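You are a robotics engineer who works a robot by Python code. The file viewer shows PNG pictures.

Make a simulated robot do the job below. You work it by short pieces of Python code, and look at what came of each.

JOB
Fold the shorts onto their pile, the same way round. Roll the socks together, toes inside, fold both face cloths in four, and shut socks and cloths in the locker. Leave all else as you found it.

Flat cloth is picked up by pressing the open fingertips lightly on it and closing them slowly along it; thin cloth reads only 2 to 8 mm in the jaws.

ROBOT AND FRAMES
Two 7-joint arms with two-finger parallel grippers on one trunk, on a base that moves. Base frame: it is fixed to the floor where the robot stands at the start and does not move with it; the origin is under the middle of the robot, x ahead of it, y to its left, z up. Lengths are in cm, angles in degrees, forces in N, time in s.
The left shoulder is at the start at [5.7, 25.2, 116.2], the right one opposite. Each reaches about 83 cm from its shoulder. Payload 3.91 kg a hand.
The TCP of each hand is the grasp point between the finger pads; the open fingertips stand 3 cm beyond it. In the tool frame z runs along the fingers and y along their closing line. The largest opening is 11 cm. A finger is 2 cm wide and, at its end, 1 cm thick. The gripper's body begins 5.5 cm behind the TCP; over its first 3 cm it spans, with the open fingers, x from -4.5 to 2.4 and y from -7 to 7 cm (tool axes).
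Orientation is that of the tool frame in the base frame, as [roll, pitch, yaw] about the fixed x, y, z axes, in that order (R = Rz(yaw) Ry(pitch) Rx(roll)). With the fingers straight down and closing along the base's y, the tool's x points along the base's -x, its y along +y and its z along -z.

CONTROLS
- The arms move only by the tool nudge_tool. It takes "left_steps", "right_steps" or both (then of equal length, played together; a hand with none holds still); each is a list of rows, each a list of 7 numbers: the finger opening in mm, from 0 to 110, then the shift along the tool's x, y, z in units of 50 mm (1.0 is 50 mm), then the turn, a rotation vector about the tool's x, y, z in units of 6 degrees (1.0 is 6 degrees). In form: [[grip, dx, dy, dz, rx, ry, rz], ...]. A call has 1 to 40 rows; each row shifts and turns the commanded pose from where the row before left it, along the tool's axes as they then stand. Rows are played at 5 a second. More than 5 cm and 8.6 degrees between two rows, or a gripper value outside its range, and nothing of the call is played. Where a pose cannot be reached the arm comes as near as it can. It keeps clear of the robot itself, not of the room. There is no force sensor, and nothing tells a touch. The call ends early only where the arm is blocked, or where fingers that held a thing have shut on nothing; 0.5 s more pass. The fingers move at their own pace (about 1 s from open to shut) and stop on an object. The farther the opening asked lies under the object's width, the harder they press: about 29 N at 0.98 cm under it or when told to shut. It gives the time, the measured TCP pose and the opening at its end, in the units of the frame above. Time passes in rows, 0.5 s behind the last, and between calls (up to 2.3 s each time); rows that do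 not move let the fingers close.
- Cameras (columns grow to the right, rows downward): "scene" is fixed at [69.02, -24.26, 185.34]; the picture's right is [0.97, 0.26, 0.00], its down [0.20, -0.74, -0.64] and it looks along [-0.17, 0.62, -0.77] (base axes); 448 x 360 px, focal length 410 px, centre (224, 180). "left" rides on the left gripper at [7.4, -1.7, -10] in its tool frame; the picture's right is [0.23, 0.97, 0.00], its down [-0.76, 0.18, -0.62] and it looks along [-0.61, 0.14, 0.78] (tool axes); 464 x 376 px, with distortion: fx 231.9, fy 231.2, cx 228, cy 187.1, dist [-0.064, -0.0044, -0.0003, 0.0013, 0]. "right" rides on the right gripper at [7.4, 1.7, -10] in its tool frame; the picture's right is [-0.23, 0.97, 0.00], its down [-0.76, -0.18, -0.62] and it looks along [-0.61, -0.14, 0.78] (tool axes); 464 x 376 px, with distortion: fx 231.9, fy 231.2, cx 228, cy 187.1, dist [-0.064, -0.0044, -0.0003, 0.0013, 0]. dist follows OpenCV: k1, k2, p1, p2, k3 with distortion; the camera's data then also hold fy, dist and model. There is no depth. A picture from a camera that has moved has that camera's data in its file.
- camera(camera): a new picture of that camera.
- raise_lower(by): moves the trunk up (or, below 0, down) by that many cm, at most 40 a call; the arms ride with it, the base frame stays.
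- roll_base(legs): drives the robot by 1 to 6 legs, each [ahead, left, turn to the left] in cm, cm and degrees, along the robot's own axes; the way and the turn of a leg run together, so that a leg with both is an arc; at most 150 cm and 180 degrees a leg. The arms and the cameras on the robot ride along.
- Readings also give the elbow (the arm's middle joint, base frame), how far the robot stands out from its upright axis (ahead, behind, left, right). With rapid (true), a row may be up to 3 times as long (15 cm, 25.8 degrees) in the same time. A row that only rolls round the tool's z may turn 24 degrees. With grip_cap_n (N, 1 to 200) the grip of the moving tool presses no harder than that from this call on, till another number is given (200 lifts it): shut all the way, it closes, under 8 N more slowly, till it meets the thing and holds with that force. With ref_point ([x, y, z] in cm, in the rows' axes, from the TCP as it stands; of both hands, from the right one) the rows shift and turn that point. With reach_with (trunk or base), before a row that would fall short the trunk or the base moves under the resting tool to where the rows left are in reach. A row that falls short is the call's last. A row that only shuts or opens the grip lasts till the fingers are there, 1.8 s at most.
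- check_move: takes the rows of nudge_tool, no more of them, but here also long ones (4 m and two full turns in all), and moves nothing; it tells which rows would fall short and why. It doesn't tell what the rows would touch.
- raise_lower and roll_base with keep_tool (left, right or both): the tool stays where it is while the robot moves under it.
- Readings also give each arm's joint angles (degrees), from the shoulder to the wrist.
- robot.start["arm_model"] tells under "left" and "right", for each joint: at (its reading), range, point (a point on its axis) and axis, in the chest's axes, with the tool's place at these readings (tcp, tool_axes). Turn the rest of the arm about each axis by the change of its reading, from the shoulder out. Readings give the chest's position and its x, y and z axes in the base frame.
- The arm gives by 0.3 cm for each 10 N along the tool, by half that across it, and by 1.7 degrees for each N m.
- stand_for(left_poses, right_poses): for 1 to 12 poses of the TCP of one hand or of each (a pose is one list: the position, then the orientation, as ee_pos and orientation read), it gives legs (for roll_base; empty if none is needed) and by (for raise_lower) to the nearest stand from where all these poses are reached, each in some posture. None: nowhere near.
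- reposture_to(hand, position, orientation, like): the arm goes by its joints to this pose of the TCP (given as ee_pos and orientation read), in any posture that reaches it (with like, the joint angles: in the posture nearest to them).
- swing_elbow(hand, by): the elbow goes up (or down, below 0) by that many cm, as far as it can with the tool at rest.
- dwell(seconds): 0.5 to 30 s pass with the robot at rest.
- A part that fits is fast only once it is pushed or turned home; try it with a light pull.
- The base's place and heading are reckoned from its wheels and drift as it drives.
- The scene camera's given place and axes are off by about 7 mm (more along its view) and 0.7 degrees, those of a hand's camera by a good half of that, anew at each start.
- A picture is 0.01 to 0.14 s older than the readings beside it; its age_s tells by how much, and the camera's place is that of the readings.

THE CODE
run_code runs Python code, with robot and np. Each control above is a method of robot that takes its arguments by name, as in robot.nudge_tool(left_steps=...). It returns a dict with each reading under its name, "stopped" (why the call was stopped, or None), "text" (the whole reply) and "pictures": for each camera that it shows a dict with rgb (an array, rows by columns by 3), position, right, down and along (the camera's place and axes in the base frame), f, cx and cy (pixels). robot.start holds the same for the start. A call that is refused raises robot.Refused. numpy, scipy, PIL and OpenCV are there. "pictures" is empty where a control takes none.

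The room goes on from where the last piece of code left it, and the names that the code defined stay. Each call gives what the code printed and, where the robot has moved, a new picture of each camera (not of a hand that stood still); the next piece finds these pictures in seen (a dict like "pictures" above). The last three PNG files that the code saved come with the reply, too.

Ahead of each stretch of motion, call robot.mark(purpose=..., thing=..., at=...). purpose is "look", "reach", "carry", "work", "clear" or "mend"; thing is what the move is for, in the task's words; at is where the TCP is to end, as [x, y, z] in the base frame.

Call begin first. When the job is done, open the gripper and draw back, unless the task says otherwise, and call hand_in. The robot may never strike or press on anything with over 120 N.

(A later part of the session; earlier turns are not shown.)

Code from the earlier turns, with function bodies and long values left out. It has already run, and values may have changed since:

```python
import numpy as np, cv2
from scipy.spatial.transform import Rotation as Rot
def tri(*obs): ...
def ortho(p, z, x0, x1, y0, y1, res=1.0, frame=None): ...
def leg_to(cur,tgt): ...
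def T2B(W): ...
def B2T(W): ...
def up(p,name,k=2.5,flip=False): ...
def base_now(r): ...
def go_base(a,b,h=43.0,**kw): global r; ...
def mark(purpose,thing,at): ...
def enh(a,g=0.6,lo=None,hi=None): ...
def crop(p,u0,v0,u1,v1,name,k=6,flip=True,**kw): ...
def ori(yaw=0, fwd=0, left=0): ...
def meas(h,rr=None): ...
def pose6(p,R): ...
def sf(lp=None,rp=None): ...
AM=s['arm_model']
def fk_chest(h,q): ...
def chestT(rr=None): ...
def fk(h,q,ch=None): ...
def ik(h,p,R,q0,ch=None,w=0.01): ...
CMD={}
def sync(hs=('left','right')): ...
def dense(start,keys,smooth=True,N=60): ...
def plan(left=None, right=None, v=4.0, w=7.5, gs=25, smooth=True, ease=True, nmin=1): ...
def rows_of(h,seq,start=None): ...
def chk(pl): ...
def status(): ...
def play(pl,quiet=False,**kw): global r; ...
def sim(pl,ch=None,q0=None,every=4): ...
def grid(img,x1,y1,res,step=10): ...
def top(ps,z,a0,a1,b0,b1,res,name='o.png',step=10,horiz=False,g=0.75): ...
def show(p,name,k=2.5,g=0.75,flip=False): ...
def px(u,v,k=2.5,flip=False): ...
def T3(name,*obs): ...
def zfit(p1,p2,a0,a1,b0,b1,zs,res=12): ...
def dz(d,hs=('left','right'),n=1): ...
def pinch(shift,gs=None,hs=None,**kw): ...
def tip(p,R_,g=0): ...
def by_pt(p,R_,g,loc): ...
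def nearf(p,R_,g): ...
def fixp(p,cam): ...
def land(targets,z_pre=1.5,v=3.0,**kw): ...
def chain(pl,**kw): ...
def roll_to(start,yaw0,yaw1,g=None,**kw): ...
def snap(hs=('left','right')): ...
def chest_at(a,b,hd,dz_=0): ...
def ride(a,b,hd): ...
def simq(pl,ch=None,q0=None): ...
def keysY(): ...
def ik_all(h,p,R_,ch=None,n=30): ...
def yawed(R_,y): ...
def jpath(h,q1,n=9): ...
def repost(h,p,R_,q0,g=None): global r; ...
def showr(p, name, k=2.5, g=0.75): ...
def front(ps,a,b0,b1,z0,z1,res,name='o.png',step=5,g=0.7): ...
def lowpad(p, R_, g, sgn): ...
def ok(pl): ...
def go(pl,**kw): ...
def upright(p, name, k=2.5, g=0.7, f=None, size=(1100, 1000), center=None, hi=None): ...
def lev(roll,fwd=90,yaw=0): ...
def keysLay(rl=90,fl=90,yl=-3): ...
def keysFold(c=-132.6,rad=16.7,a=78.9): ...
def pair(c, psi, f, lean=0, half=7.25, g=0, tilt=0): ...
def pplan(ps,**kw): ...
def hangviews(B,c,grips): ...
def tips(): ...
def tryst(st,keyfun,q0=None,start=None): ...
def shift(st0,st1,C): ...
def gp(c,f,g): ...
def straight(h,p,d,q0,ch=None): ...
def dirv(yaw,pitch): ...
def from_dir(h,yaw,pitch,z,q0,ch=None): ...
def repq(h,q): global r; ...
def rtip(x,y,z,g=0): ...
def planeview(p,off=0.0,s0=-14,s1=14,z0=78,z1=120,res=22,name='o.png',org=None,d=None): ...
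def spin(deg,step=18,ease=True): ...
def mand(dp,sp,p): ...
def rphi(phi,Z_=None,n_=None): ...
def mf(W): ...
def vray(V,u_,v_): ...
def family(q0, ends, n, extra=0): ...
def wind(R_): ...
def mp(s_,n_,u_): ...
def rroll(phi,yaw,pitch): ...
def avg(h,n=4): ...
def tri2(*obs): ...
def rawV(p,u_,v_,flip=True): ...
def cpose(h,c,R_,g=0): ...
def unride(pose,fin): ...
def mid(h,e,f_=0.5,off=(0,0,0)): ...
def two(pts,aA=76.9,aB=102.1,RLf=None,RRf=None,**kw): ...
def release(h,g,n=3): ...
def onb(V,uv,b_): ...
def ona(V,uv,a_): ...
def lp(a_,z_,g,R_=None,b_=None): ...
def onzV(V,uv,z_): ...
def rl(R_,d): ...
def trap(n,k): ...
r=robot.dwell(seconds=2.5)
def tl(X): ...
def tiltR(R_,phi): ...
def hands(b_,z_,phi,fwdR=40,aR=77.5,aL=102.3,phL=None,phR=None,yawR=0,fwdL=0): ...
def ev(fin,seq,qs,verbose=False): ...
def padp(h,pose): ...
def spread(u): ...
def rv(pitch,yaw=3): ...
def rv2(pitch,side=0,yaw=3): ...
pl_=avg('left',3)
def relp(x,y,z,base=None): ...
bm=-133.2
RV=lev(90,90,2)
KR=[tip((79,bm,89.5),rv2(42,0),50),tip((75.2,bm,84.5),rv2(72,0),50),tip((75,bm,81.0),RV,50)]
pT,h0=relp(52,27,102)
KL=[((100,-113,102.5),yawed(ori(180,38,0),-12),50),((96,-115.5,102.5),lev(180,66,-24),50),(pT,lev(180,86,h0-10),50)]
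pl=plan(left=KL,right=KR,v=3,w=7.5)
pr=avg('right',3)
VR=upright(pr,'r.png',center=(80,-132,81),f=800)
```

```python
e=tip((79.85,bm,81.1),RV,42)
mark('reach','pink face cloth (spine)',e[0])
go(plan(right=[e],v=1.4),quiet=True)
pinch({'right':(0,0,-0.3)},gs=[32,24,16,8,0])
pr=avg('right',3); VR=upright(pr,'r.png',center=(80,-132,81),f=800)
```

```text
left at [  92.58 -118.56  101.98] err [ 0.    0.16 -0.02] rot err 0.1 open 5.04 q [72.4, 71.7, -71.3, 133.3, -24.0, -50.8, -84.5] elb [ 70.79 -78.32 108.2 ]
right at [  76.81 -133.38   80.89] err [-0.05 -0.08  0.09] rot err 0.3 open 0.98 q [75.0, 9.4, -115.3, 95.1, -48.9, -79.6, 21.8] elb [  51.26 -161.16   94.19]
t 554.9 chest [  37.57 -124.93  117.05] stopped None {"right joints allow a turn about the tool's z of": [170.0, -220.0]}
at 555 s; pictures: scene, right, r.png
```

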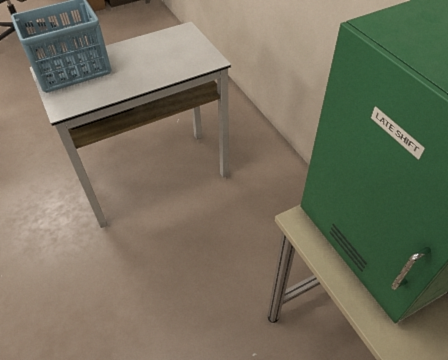

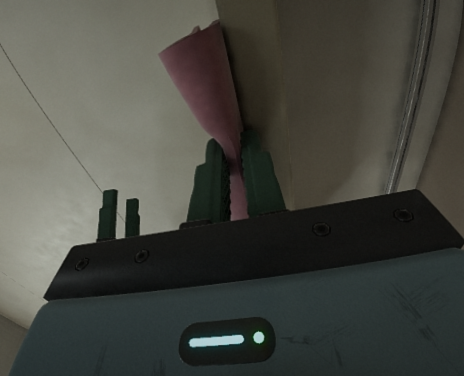

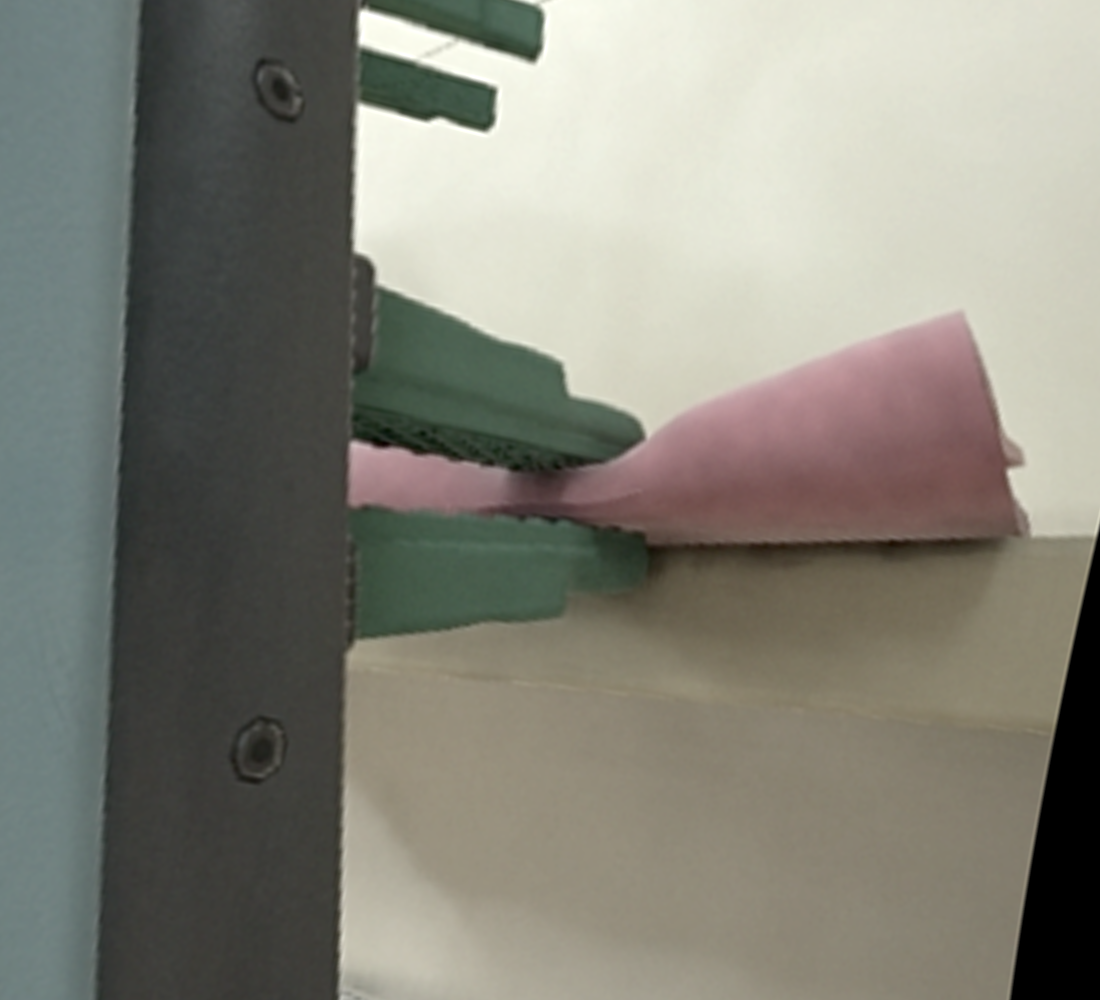

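```python
pC,h0=relp(46,-20,101); print(pC)
KR=[tip((80.2,bm,85),lev(90,80,2),0),tip((80.5,-136,93),lev(90,62,-2),0),tip((77.5,-148,98),lev(90,50,-10),0),(pC,lev(90,45,h0+8),0)]
pl=plan(right=KR,v=2.6,w=6); sim(pl,every=5)
mark('carry','pink face cloth',pC)
go(pl)
pr=avg('right',2); VR=upright(pr,'r.png',center=CMD['right'][0]+[5,-1,-6],f=600)
sc=robot.camera(camera='scene')['pictures']['scene']
crop(sc,270,0,448,360,'o.png',k=3,flip=False)
```

```text
[  68.69 -159.65  101.  ]
right 0 [  76.97 -133.3    82.09] [  77.   10. -114.   99.  -45.  -79.   19.] e 0.0 0.0 elb [  51.68 -161.71   94.95]
right 5 [  77.85 -135.94   94.46] [ 92.  14. -95. 121.   4. -88.  -4.] e 0.0 0.0 elb [  55.23 -165.65  103.41]
right 10 [  75.37 -147.18   99.86] [ 98.  31. -83. 131.  28. -91.  -9.] e 0.0 0.0 elb [  50.42 -173.49  108.19]
right 15 [  69.43 -158.58  100.99] [ 99.  54. -77. 140.  40. -85. -15.] e 0.0 0.0 elb [  38.87 -180.42  110.99]
right 16 [  68.69 -159.65  101.  ] [ 98.  57. -77. 140.  41. -84. -16.] e 0.0 0.0 elb [  37.46 -180.86  111.29]
left at [  92.61 -118.55  101.97] err [ 0.03  0.18 -0.03] rot err 0.1 open 5.04 q [72.5, 71.7, -71.3, 133.3, -24.0, -50.8, -84.6] elb [ 70.79 -78.32 108.2 ]
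right at [  68.71 -159.7   101.08] err [ 0.02 -0.06  0.08] rot err 0.1 open 0.9 q [97.4, 56.9, -75.4, 140.4, 41.4, -83.9, -16.6] elb [  37.45 -180.81  111.01]
t 558.8 chest [  37.62 -124.93  117.01] stopped None {"right joints allow a turn about the tool's z of": [250.0, -190.0]}
at 560 s; pictures: scene, right, r.png, o.png
```

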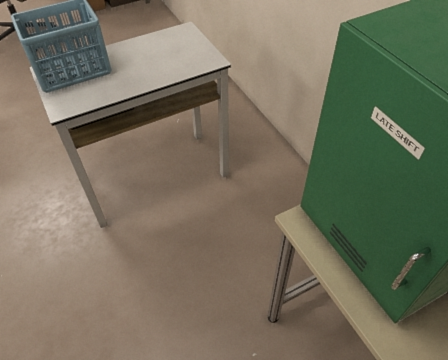

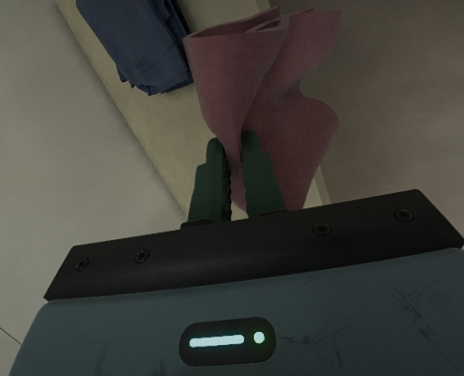

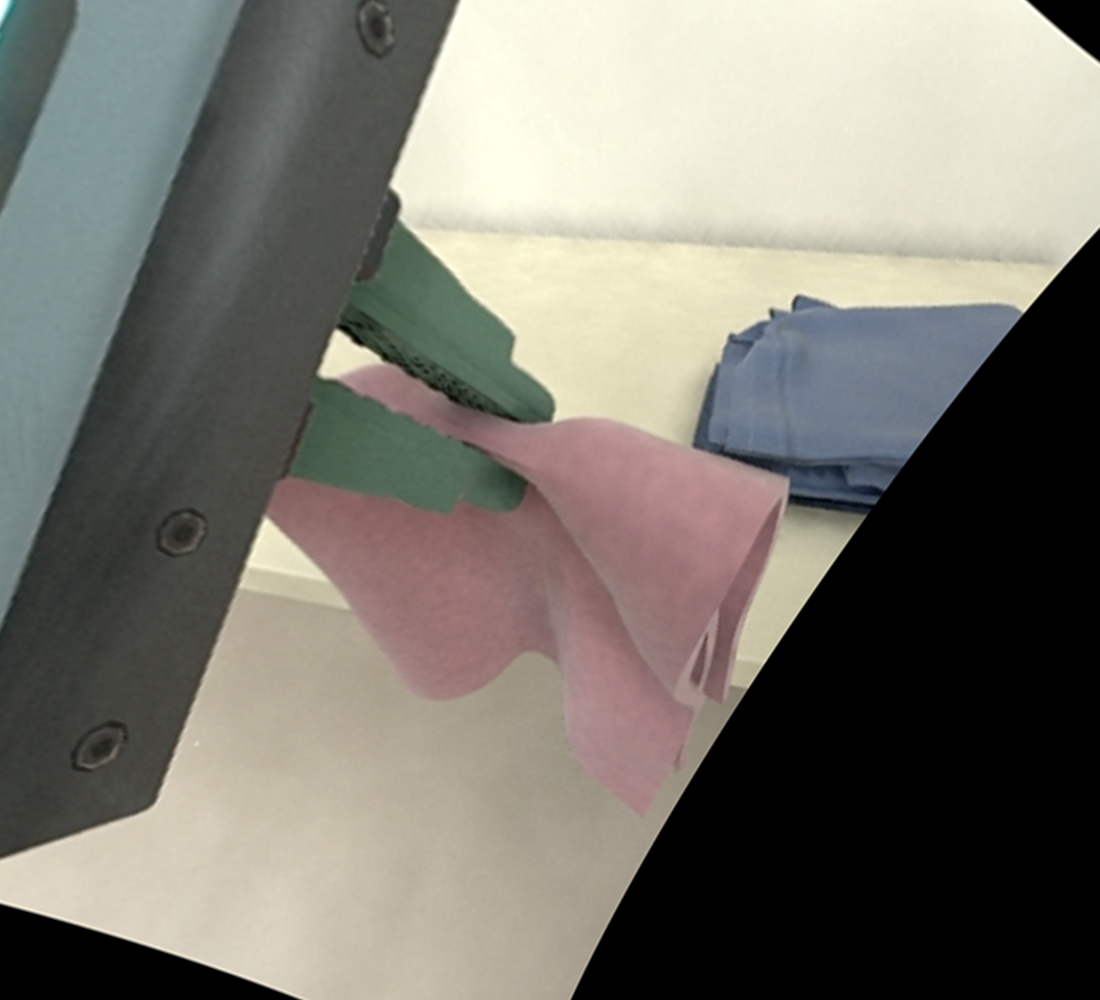

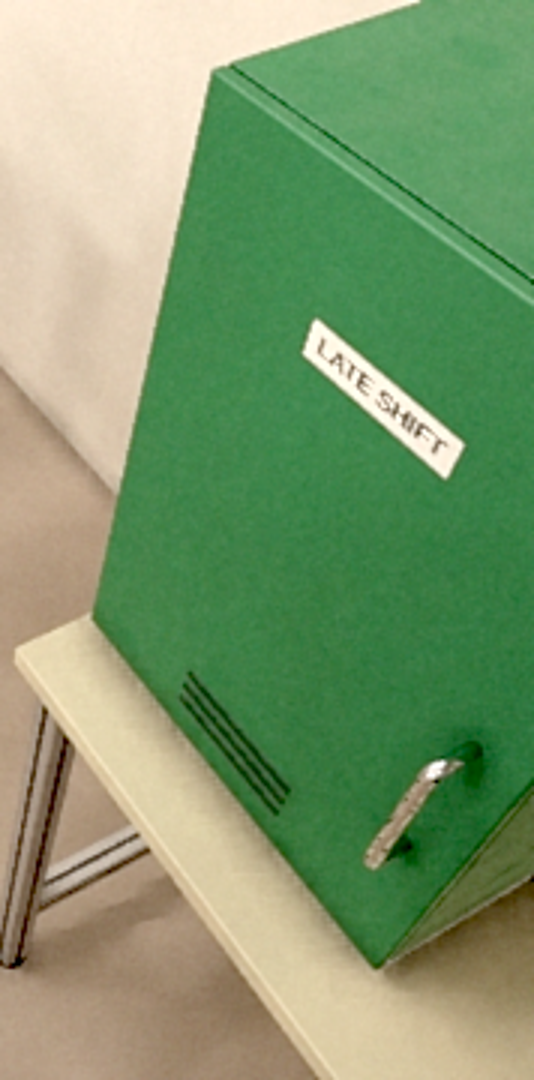

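```python
SV={k:np.array(sc[k]) if k in('position','right','down','along') else sc[k] for k in ('position','right','down','along','f','cx','cy')}
cs=lambda u,v:(270+u/3-0.33,v/3-0.33)
print('table corner',onzV(SV,cs(16,652),80),onzV(SV,cs(320,1075),80))
BL=onzV(SV,cs(93,620),80.8); BR=onzV(SV,cs(378,968),80.8); print(BL,BR,onzV(SV,cs(534,872),80.3))
print('top left',ona(SV,cs(213,70),BL[0]),onb(SV,cs(213,70),BL[1]))
for a_ in (87.5,88.5): print('bases',ona(SV,cs(470,752),a_),ona(SV,cs(402,848),a_))
for a_ in (83.5,84.5): print('bar',ona(SV,cs(432,770),a_),ona(SV,cs(372,862),a_))
```

```text
table corner [82.6 -7.5 80. ] [ 81.7 -54.8  80. ]
[91.6 -8.3 80.8] [ 91.8 -50.5  80.8] [110.8 -50.4  80.3]
top left [ 91.6  -7.1 142.1] [ 90.4  -8.3 143. ]
bases [ 87.5 -47.5 116. ] [ 87.5 -47.6 102.6]
bases [ 88.5 -47.1 114.7] [ 88.5 -47.3 101.1]
bar [ 83.5 -47.6 117.2] [ 83.5 -47.9 104.7]
bar [ 84.5 -47.2 115.8] [ 84.5 -47.5 103.1]
at 560 s; pictures: none, as the robot has not moved
```

```python
HG=np.array([89.7,-8.5,0]); HV=np.array([-4.0,-37.5,0]); ZH=102.5
def Rz_(d): return Rot.from_euler('z',d,degrees=True)
def dpose(th,delta,pitch=90,g=0,zin=1.0):
    hp=HG+Rz_(-th).apply(HV)+[0,0,ZH]; return by_pt(hp,lev(180,pitch,-th+delta),g,[0,0,zin])
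def segd(p,a_,b_):
    p,a_,b_=[np.array(x[:2]) for x in (p,a_,b_)]; t=np.clip((p-a_)@(b_-a_)/((b_-a_)@(b_-a_)),0,1); return np.linalg.norm(p-a_-t*(b_-a_))
def evdoor(fin,dl,dz=0,verbose=False):
    ch=chest_at(*fin,dz); q=np.array([50,10,-50,95,60,-30,-120.]); out=[]; rg=np.array(AM['left']['range'])
    for th in range(0,86,10):
        p,R_,_=dpose(th,dl(th)); q,e_,er=ik('left',p,R_,q,ch); pts=fk('left',q,ch)[2]; ed=HG+Rz_(-th).apply([0,-42.2,0])
        cl=min(segd(ed,pts[1],pts[3]),segd(ed,pts[3],pts[5]))
        out.append((round(e_,1),round(np.minimum(q-rg[:,0],rg[:,1]-q).min()),round(cl)))
        if verbose: print(th,np.round(q),pts[3].round(),round(cl))
    return out
def best(h,pose,ch,n=10):
    S_=ik_all(h,pose[0],pose[1],ch,n=n); return (round(S_[0][0]),np.round(S_[0][1]),S_[0][2].round()) if S_ else None
for fin in [(30,-49,23),(30,-53,18),(28,-47,28)]:
    print(fin,evdoor(fin,lambda th:-5+20*(th/85)**2))
    ch=chest_at(*fin)
    for nm,ps in [('placeR',tip((95,-39,83.5),lev(90,42,5))),('placeR in',tip((104,-39,95),lev(90,50,5))),('placeL',tip((95,-21,83.5),lev(90,42,15))),('placeL in',tip((102,-20,95),lev(90,50,15))),('green',tip((79.8,-107.5,81),lev(90,90,0))),('sock',tip((100,-78,81),ori(180,15,0)))]:
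        print('  ',nm,best('right',ps,ch))
```

```text
(30, -49, 23) [(np.float64(0.0), 15, 25), (np.float64(0.0), 26, 25), (np.float64(0.0), 17, 25), (np.float64(0.0), 7, 25), (np.float64(0.5), 2, 24), (np.float64(0.6), 2, 24), (np.float64(0.0), 5, 24), (np.float64(0.0), 14, 24), (np.float64(0.0), 27, 24)]
   placeR (38, array([ 98.,  28., -96.,  92.,  32., -77.,   5.]), array([ 77., -70., 107.]))
   placeR in (30, array([ 81.,  19., -49.,  83.,   9., -85., -32.]), array([ 74., -67., 100.]))
   placeL (21, array([ 91.,  -2., -79.,  54.,  25., -69., -18.]), array([ 72., -54., 104.]))
   placeL in (19, array([107.,  -4., -90.,  45.,  38., -62., -19.]), array([ 73., -52., 112.]))
   green (43, array([-23.,  29.,  43.,  80.,   7.,  35., -48.]), array([ 34., -94.,  96.]))
   sock (42, array([  64.,   66.,  -45.,   84., -117.,   73.,   35.]), array([ 67., -93., 106.]))
(30, -53, 18) [(np.float64(0.0), 22, 25), (np.float64(0.0), 24, 25), (np.float64(0.0), 11, 25), (np.float64(0.0), 2, 25), (np.float64(1.2), 2, 24), (np.float64(0.6), 2, 24), (np.float64(0.0), 7, 24), (np.float64(0.0), 18, 23), (np.float64(0.0), 32, 23)]
   placeR (36, array([ 96.,  13., -92.,  78.,  31., -76.,  -1.]), array([ 75., -70., 106.]))
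   placeR in (35, array([104.,  12., -85.,  68.,  31., -73., -13.]), array([ 76., -69., 110.]))
   placeL None
   placeL in None
   green (47, array([-16.,  24.,  41.,  89.,  -9.,  27., -40.]), array([ 32., -95.,  92.]))
   sock (52, array([ 100.,   58.,  -92.,   80., -106.,   63.,   44.]), array([ 70., -95., 111.]))
(28, -47, 28) [(np.float64(0.0), 7, 25), (np.float64(0.0), 19, 25), (np.float64(0.0), 26, 25), (np.float64(0.0), 15, 25), (np.float64(0.0), 8, 24), (np.float64(0.0), 6, 24), (np.float64(0.0), 9, 24), (np.float64(0.0), 17, 24), (np.float64(0.0), 30, 24)]
   placeR (42, array([ 104.,   37., -104.,   97.,   35.,  -73.,   10.]), array([ 78., -69., 110.]))
   placeR in (44, array([ 115.,   38., -103.,   88.,   39.,  -69.,   -1.]), array([ 78., -69., 116.]))
   placeL (33, array([ 96.,  10., -88.,  64.,  32., -68., -10.]), array([ 74., -54., 106.]))
   placeL in (31, array([100.,   8., -74.,  57.,  26., -69., -24.]), array([ 75., -53., 108.]))
   green (45, array([-14.,  22.,  60.,  71., -24.,  41., -26.]), array([ 37., -88.,  92.]))
   sock (55, array([  81.,   78.,  -74.,   81., -103.,   60.,   35.]), array([ 68., -91., 111.]))
at 560 s; pictures: none, as the robot has not moved
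```

```python
print('side table',[onzV(SV,uv,74) for uv in [(55,121),(230,66),(192,22)]],'legs',[onzV(SV,uv,0) for uv in [(104,226),(224,177)]])
finL=(26.5,-47,28)
print(evdoor(finL,lambda th:-5+20*(th/85)**2,verbose=True))
pC,h0=relp(37,-52,102); pl=plan(right=[(pC,lev(90,45,h0-15),0)],v=3.2,w=6); chk(pl); sim(pl,every=4); print(relp(37,-52,102,finL))
```

```text
side table [array([32.4, 77.3, 74. ]), array([112.9,  77.3,  74. ]), array([114.2, 121.2,  74. ])] legs [array([34.8, 74.5,  0. ]), array([108.4,  74.6,   0. ])]
0 [  68.  -17.  -67.   80.  -35.  -48. -117.] [ 45. -23.  95.] 25
10 [  67.   -5.  -72.  100.  -25.  -48. -122.] [ 43. -16.  93.] 25
20 [  68.    8.  -74.  115.  -17.  -44. -123.] [40. -9. 93.] 25
30 [  70.   22.  -76.  126.  -10.  -37. -122.] [36. -2. 94.] 25
40 [  72.   37.  -77.  134.   -5.  -24. -121.] [30.  4. 98.] 24
50 [  76.   52.  -79.  136.   -1.   -5. -119.] [ 24.   8. 103.] 24
60 [  81.   65.  -82.  133.   -2.   16. -114.] [ 19.  10. 107.] 24
70 [  84.   72.  -82.  124.   -4.   37. -110.] [ 15.  10. 110.] 24
80 [  86.   74.  -82.  112.   -5.   57. -107.] [ 15.  11. 111.] 24
[(np.float64(0.0), 6, 25), (np.float64(0.0), 18, 25), (np.float64(0.0), 29, 25), (np.float64(0.0), 18, 25), (np.float64(0.0), 10, 24), (np.float64(0.0), 8, 24), (np.float64(0.0), 11, 24), (np.float64(0.0), 20, 24), (np.float64(0.0), 32, 24)]
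12 rows: right hand would fall short: row 3, 4, 5 (row 3: joint 4 at its end (1 is at the shoulder); short by 1.7 cm and 1.0 degrees; another posture of the arm reaches the last pose; with reach_with the robot looks for a place from which the rows are in reach)
right 0 [  67.75 -160.83  101.05] [ 97.  60. -75. 142.  42. -83. -17.] e 0.0 0.0 elb [  35.85 -181.23  111.22]
right 4 [  60.19 -170.26  101.41] [ 95.  83. -72. 142.  51. -70. -24.] e 1.5 3.0 elb [  22.64 -181.52  114.92]
right 8 [  52.63 -179.69  101.77] [ 94. 107. -75. 142.  51. -55. -29.] e 0.1 0.2 elb [  11.04 -176.56  119.26]
right 11 [  47.9  -185.59  102.  ] [ 93. 116. -77. 136.  57. -46. -37.] e 0.0 0.0 elb [   7.22 -173.32  121.06]
(array([ 83.58, -75.54, 102.  ]), 28)
at 560 s; pictures: scene
```

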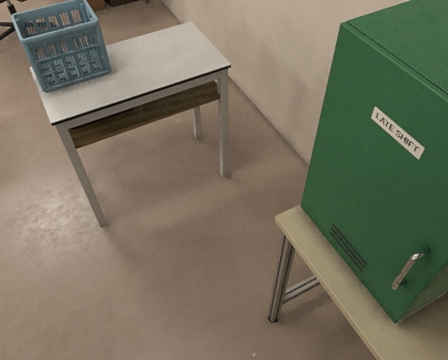

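```python
finL=(26.5,-48.5,27)
p1,h0=relp(48,-35,101); pC,_=relp(39,-53,102)
pl=plan(right=[(p1,lev(90,45,h0-4),0),(pC,lev(90,45,h0-15),0)],v=3.4,w=6)
mark('carry','pink face cloth',relp(39,-53,102,finL)[0])
go(pl,quiet=True)
m1=T2B([27.5,-112,0]); m2=T2B([finL[0],finL[1],0])
l1=leg_to(base_now(r),[m1[0],m1[1],43+finL[2]]); l2=leg_to([m1[0],m1[1],43+finL[2]],[m2[0],m2[1],43+finL[2]]); print(l1,l2)
r=robot.roll_base(legs=[l1,l2]); print(r['stopped'],r.get('cut short'),B2T([*base_now(r)[:2],0])[:2],base_now(r)[2]-43)
sync(); status()
pr=avg('right',2); pl_=avg('left',3); show(pl_,'l.png'); VR=upright(pr,'r.png',center=CMD['right'][0]+[5,1,-6],f=600)
```

```text
[-6.468715664838536, 11.861380662653746, 50.0] [27.937390209272852, 57.03290478570091, 0.0]
None None [ 27.08 -48.09] 26.400000000000006
left at [ 61.59  -0.27 101.92] err [0. 0. 0.] rot err 0.0 open 5.04 q [72.5, 71.7, -71.3, 133.3, -24.0, -50.7, -84.5] elb [ 16.81   9.23 108.2 ]
right at [ 85.76 -77.78 102.13] err [0. 0. 0.] rot err 0.0 open 0.9 q [93.0, 112.2, -75.8, 131.9, 58.1, -46.9, -38.2] elb [  49.72 -100.65  120.49]
t 571.0 chest [ 30.69 -46.22 117.06] stopped None {}
at 573 s; pictures: scene, right, left, l.png, r.png
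```

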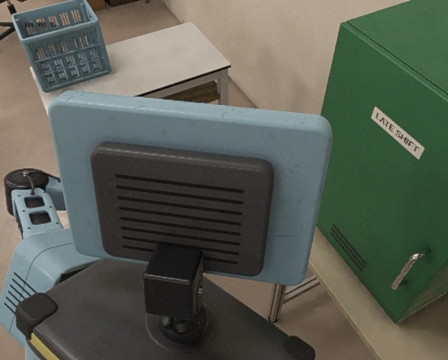

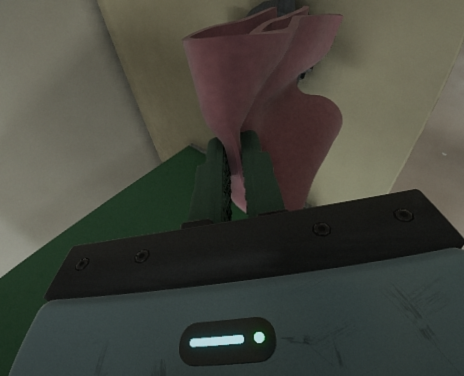

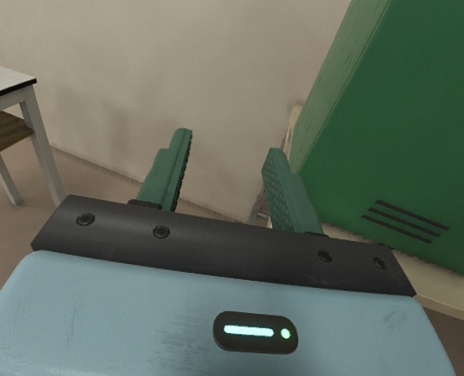

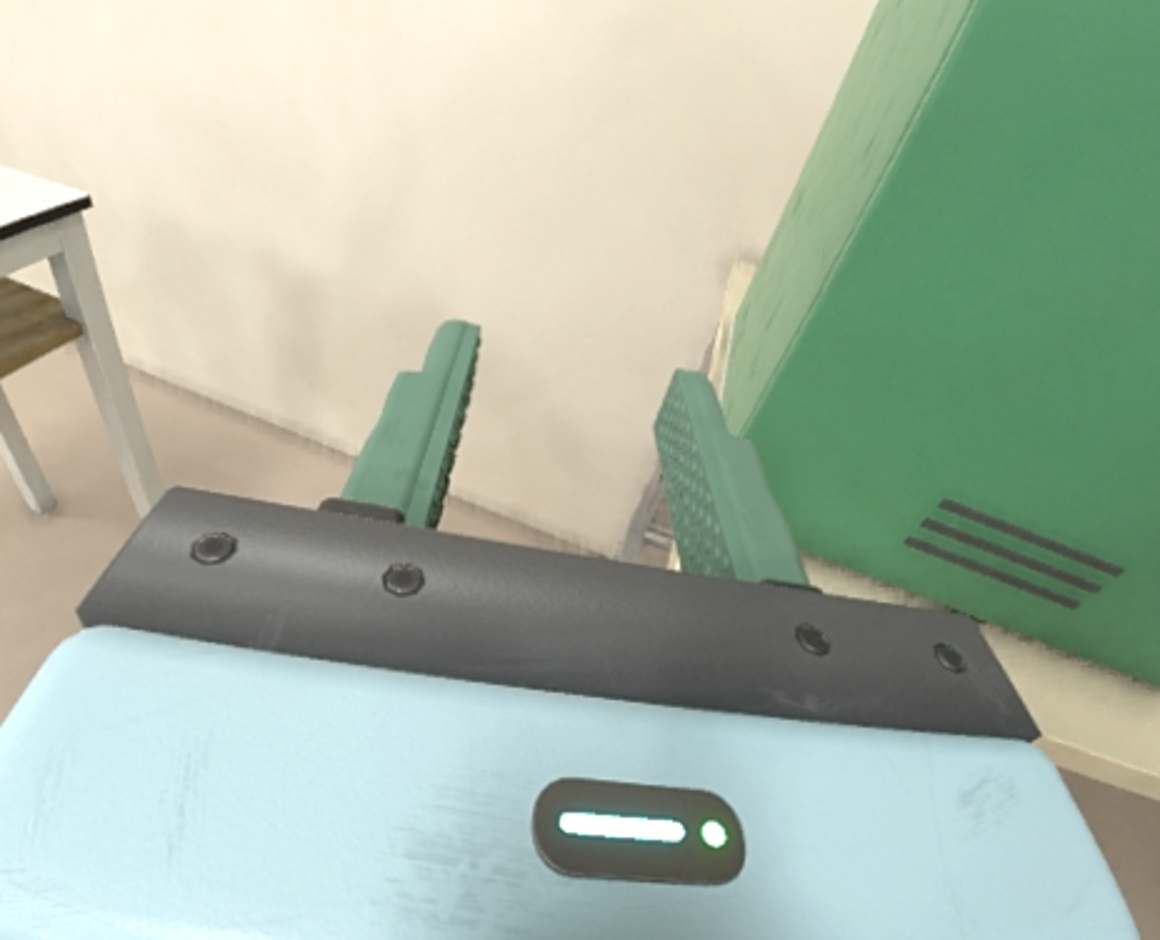

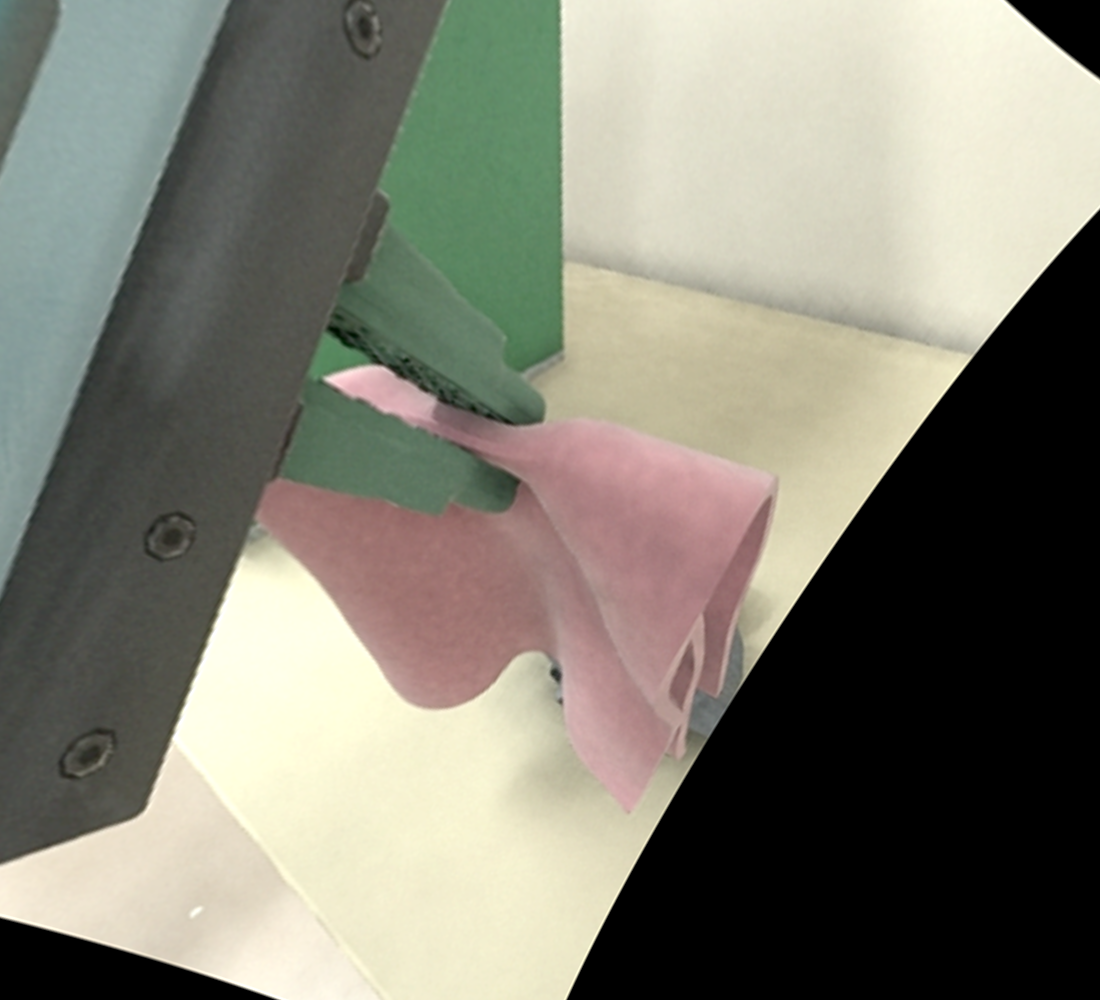

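```python
pl_A=pl_
print('door bottom',[onzV(*rawV(pl_,u,v,False),80.8) for u,v in [(830,560),(1000,622),(1155,682)]],'edge',[onzV(*rawV(pl_,u,v,False),80) for u,v in [(1060,745),(1155,775)]])
print('left edge',[ona(*rawV(pl_,u,v,False),90) for u,v in [(760,420),(975,15)]])
KL=[((68,-22,102.3),lev(180,88,-6),52),((76,-43.5,102.5),lev(180,90,-8),55)]
pl=plan(left=KL,v=3.6,w=6); sim(pl,every=4)
mark('reach','locker door handle',KL[-1][0])
go(pl)
pl_=avg('left',3); pl_B=pl_; VB=upright(pl_,'l.png',center=(86,-45,103),f=800)
```

```text
door bottom [array([ 86. , -19.1,  80.8]), array([ 86.4, -33.3,  80.8]), array([ 86.4, -47.8,  80.8])] edge [array([ 77.6, -36.4,  80. ]), array([ 77.9, -44.8,  80. ])]
left edge [array([ 90. , -10. ,  87.6]), array([ 90. ,  -9.7, 113.4])]
left 0 [ 62.04  -1.97 101.96] [ 73.  70. -72. 134. -24. -51. -86.] e 0.0 0.0 elb [ 17.65   9.24 107.54]
left 4 [ 65.91 -15.45 102.21] [ 76.  53. -77. 136. -23. -54. -96.] e 0.0 0.0 elb [ 26.32   7.26 102.67]
left 8 [ 70.32 -28.77 102.38] [  78.   29.  -81.  128.  -24.  -61. -103.] e 0.0 0.0 elb [37.23  0.48 98.52]
left 12 [ 75.34 -41.88 102.49] [  78.    5.  -84.  111.  -27.  -67. -105.] e 0.0 0.0 elb [ 45.6  -10.99  96.8 ]
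left 13 [ 76.  -43.5 102.5] [  78.    2.  -85.  108.  -28.  -66. -105.] e 0.0 0.0 elb [ 46.32 -12.52  96.85]
left at [ 75.93 -43.57 102.52] err [-0.07 -0.07  0.02] rot err 0.3 open 5.35 q [77.5, 1.7, -84.0, 107.9, -28.2, -66.2, -105.8] elb [ 46.09 -12.75  96.59]
right at [ 85.76 -77.86 102.13] err [-0.   -0.08  0.  ] rot err 0.1 open 0.9 q [93.0, 112.2, -75.9, 131.9, 58.1, -46.9, -38.2] elb [  49.72 -100.65  120.49]
t 576.1 chest [ 30.65 -46.31 117.06] stopped None {"left joints allow a turn about the tool's z of": [120.0, -100.0]}
at 576 s; pictures: scene, left, l.png
```

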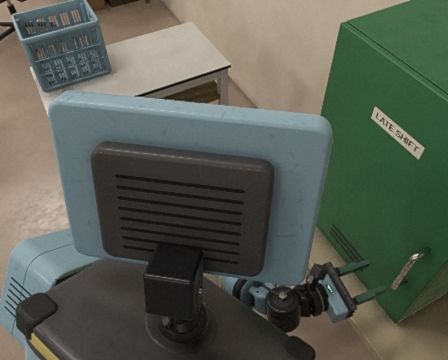

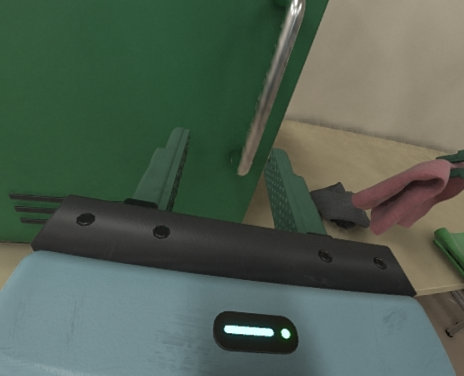

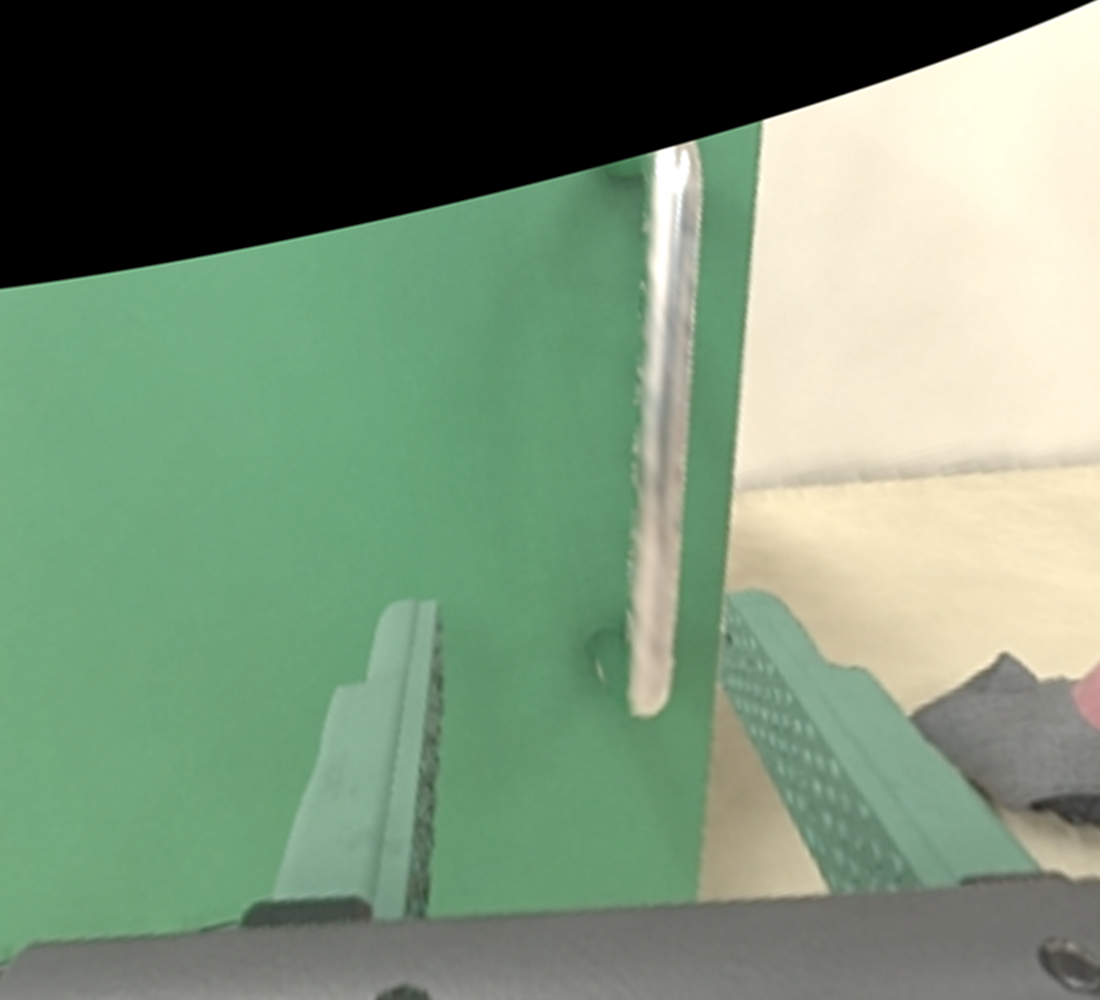

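```python
show(pl_B,'l.png')
sc=robot.camera(camera='scene')['pictures']['scene']
crop(sc,320,230,448,340,'o.png',k=8,flip=False)
# vent slots' left ends in A and B
for a_,b_ in [((942,503),(24,488)),((923,522),(38,518)),((907,540),(52,548))]:
    print(tri2(rawV(pl_A,*a_,False),rawV(pl_B,*b_,False)))
print('door bottom B',[onzV(*rawV(pl_B,u,v,False),80.8) for u,v in [(5,605),(70,607)]])
for a_ in (82.5,83.5,84.5): print(a_,'bar',ona(VB,(650,700),a_),ona(VB,(667,400),a_),ona(VB,(675,175),a_))
for a_ in (86.5,87.5,88.5): print(a_,'base',ona(VB,(612,655),a_),ona(VB,(630,160),a_),'edge',ona(VB,(735,480),a_))
```

```text
(array([ 86.82, -22.92,  88.95]), [0.34, 0.34])
(array([ 86.89, -22.86,  86.92]), [0.38, 0.38])
(array([ 86.86, -22.9 ,  84.93]), [0.35, 0.35])
door bottom B [array([ 86.6, -19.2,  80.8]), array([ 86.8, -22.5,  80.8])]
82.5 bar [ 82.5 -46.8  98.7] [ 82.5 -46.9 106.3] [ 82.5 -46.8 110.9]
83.5 bar [ 83.5 -47.2  98.1] [ 83.5 -47.2 106.1] [ 83.5 -47.2 111. ]
84.5 bar [ 84.5 -47.5  97.4] [ 84.5 -47.6 105.9] [ 84.5 -47.6 111.1]
86.5 base [ 86.5 -47.   97.8] [ 86.5 -47.1 111.5] edge [ 86.5 -50.6 103. ]
87.5 base [ 87.5 -47.3  97.2] [ 87.5 -47.5 111.6] edge [ 87.5 -51.1 102.7]
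88.5 base [ 88.5 -47.7  96.6] [ 88.5 -47.8 111.7] edge [ 88.5 -51.6 102.4]
at 576 s; pictures: l.png, o.png
```

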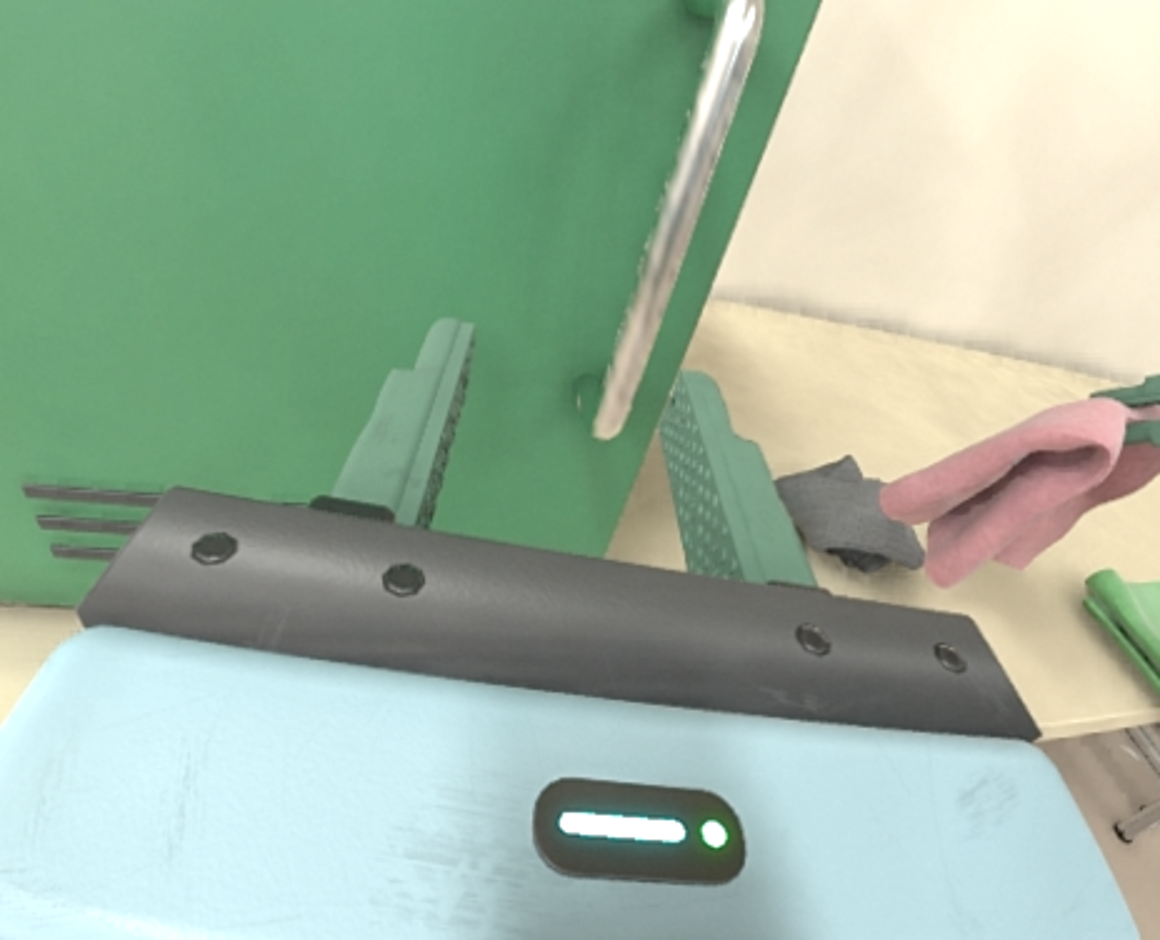

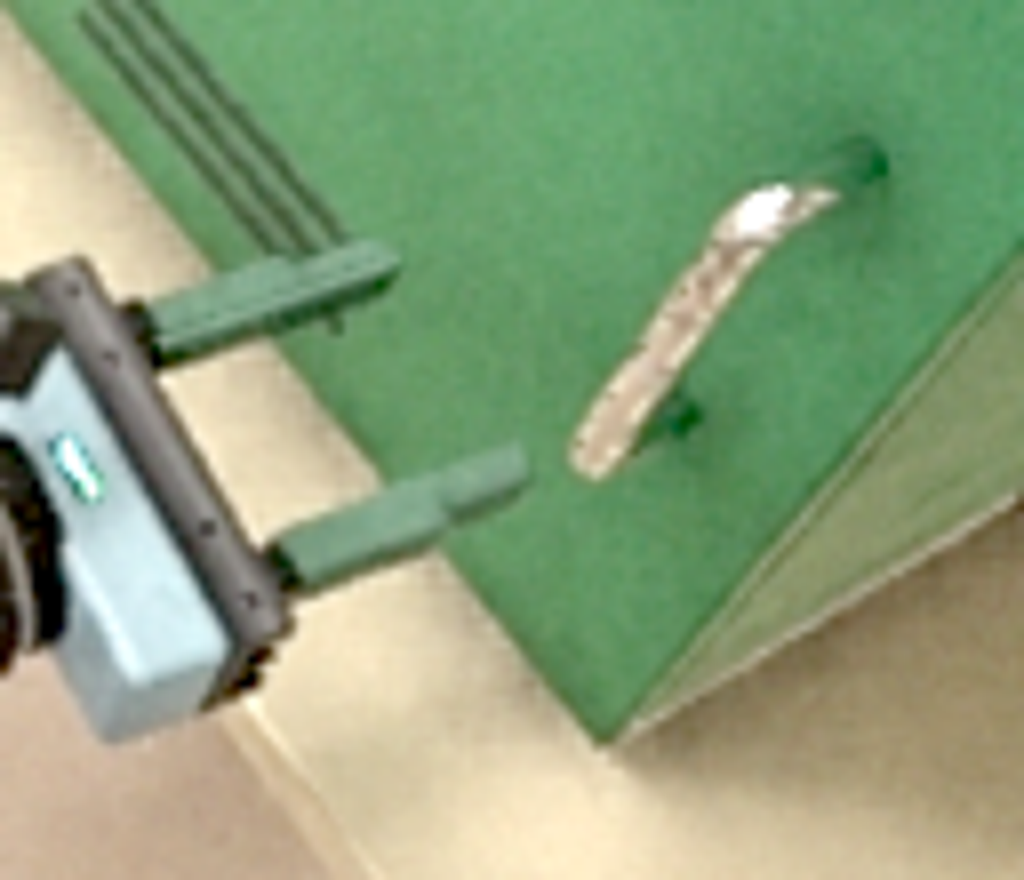

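```python
HG=np.array([87.8,-9.6,0]); HV=np.array([83.5,-47.2,0])-HG; ZH=101.0
cur=(*B2T([*base_now(r)[:2],0])[:2],base_now(r)[2]-43); print(cur)
dl=lambda th:np.interp(th,[0,20,50,85],[-4,-12,-14,8])
print(evdoor(cur,dl,verbose=True))
pl=plan(left=[dpose(0,dl(0),g=40)],v=2)
p2=chain(pl,left=[dpose(th,dl(th)) for th in range(5,86,5)],v=3,w=6); chk(p2)
```

```text
(np.float64(27.066685678338963), np.float64(-48.11548115097677), 26.400000000000006)
0 [  64.  -14.  -69.   87.  -38.  -52. -117.] [ 44. -23.  92.] 25
10 [  65.    1.  -73.  106.  -25.  -47. -121.] [ 42. -15.  91.] 25
20 [  69.   16.  -77.  119.  -15.  -37. -121.] [39. -7. 93.] 25
30 [  73.   30.  -80.  128.   -9.  -25. -119.] [35. -0. 96.] 25
40 [  78.   45.  -83.  132.   -5.   -6. -117.] [ 30.   5. 101.] 25
50 [  84.   57.  -87.  131.   -6.   17. -113.] [ 25.   8. 106.] 26
60 [  84.   67.  -87.  128.   -6.   33. -112.] [ 20.  10. 109.] 25
70 [  86.   74.  -87.  121.   -6.   50. -111.] [ 17.  10. 111.] 25
80 [  87.   76.  -86.  110.   -6.   66. -110.] [ 16.  10. 111.] 24
[(np.float64(0.0), 9, 25), (np.float64(0.0), 24, 25), (np.float64(0.0), 25, 25), (np.float64(0.0), 16, 25), (np.float64(0.0), 12, 25), (np.float64(0.0), 13, 26), (np.float64(0.0), 16, 25), (np.float64(0.0), 23, 25), (np.float64(0.0), 34, 24)]
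26 rows: every row is in reach
at 576 s; pictures: scene
```

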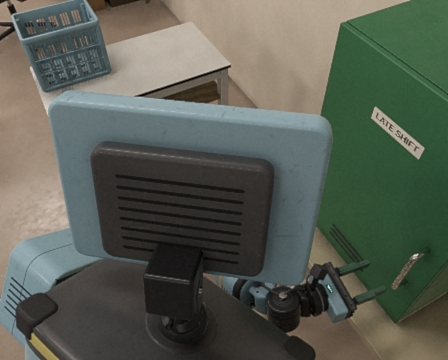

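```python
e=dpose(0,dl(0),g=40)
mark('reach','locker door handle',e[0])
go(plan(left=[(e[0]-e[1].apply([0,0,3.8]),e[1],48),e],v=1.8))
pl_=avg('left',3); pl_C=pl_; VC=upright(pl_,'l.png',center=(84,-47,103),f=700)
```

```text
left at [ 82.44 -47.22 101.01] err [-0.06 -0.09  0.01] rot err 0.3 open 4.12 q [78.0, -10.1, -83.1, 87.0, -31.7, -61.6, -101.3] elb [ 48.5  -19.1   97.51]
right at [ 85.76 -77.88 102.13] err [-0.   -0.09  0.  ] rot err 0.1 open 0.9 q [93.0, 112.2, -75.9, 131.9, 58.1, -46.9, -38.2] elb [  49.72 -100.65  120.49]
t 577.8 chest [ 30.66 -46.31 117.06] stopped None {"left joints allow a turn about the tool's z of": [110.0, -60.0]}
at 578 s; pictures: scene, left, l.png
```

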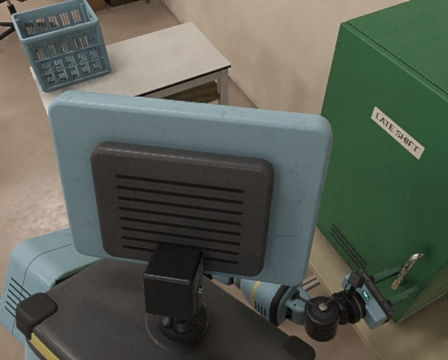

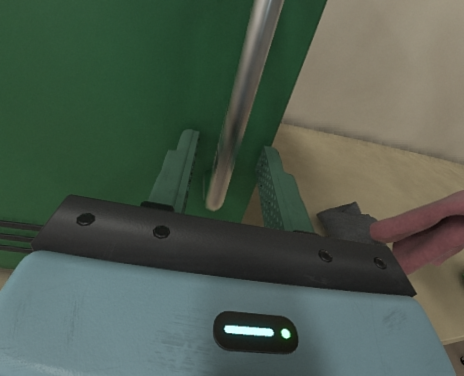

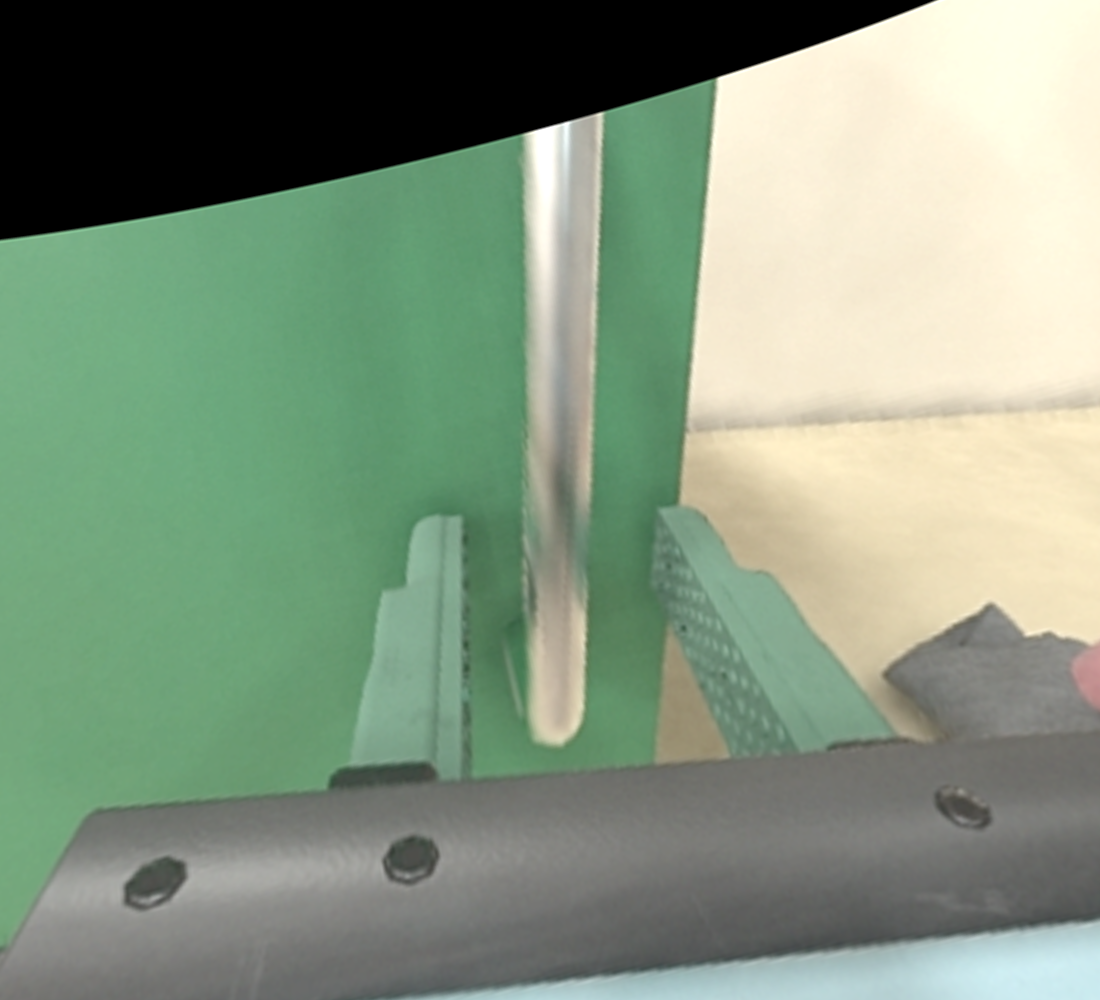

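```python
pL,RL_=meas('left')
X,e_=tri2((VB,(648,715)),(VC,(552,743))); print(X,e_,tl(X))
X,e_=tri2((VB,(595,650)),(VC,(505,640))); print('base',X,e_,tl(X))
for a_ in (83,83.5,84): print(a_,tl(ona(VC,(558,560),a_)),tl(ona(VC,(524,560),a_)),tl(ona(VC,(590,560),a_)))
print('tips',tl(ona(VC,(462,517),85.5)),tl(ona(VC,(660,509),85.3)))
```

```text
[ 83.11 -46.92  97.93] [0.06, 0.06] [-3.08 -0.33  0.63]
base [ 86.39 -46.39  98.16] [0.1, 0.1] [-2.87 -1.1   3.87]
83 [ 1.29 -0.27  0.54] [ 1.38 -0.87  0.5 ] [1.19 0.23 0.58]
83.5 [ 0.99 -0.2   1.05] [ 1.08 -0.9   1.  ] [0.89 0.4  1.09]
84 [ 0.68 -0.14  1.55] [ 0.78 -0.83  1.5 ] [0.69 0.46 1.6 ]
tips [ 1.07 -2.04  2.92] [0.99 2.16 3.02]
at 578 s; pictures: none, as the robot has not moved
```

```python
pinch({'left':CMD['left'][1].apply([0,-0.33,0])},gs=[30,20,13,0])
ZIN=0.7
hp=CMD['left'][0]+CMD['left'][1].apply([0,0,ZIN]); HG=np.array([87.5,-9.5,0]); HV=np.array([hp[0],hp[1],0])-HG; print(hp)
dp=lambda th,g=0:dpose(th,dl(th),g=g,zin=ZIN)
mark('work','locker door (open)',dp(6)[0])
go({'left':[dp(th) for th in (0.5,1.2,2,3,4.5,6)]})
pl_=avg('left',2); VD=upright(pl_,'l.png',center=(84,-47,103),f=700)
```

```text
left at [ 82.51 -46.81 100.99] err [-0.01 -0.01 -0.01] rot err 0.1 open 1.18 q [78.0, -9.6, -82.8, 87.4, -31.4, -61.6, -101.3] elb [ 48.43 -18.88  97.53]
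right at [ 85.76 -77.87 102.13] err [ 0.   -0.08  0.  ] rot err 0.0 open 0.9 q [93.0, 112.2, -75.9, 131.9, 58.1, -46.9, -38.2] elb [  49.72 -100.65  120.49]
t 579.4 chest [ 30.67 -46.29 117.06] stopped None {"left joints allow a turn about the tool's z of": [110.0, -70.0]}
[ 83.22 -46.85 101.  ]
left at [ 78.52 -46.23 100.98] err [-0.14 -0.18 -0.02] rot err 0.3 open 1.18 q [78.8, -1.6, -85.0, 99.6, -27.8, -58.3, -102.4] elb [ 47.21 -14.33  97.12]
right at [ 85.75 -77.91 102.14] err [-0.01 -0.13  0.01] rot err 0.0 open 0.9 q [93.1, 112.3, -75.7, 131.9, 58.2, -46.9, -38.3] elb [  49.63 -100.58  120.5 ]
t 581.1 chest [ 30.66 -46.33 117.01] stopped None {"left joints allow a turn about the tool's z of": [120.0, -90.0]}
at 582 s; pictures: scene, left, l.png
```

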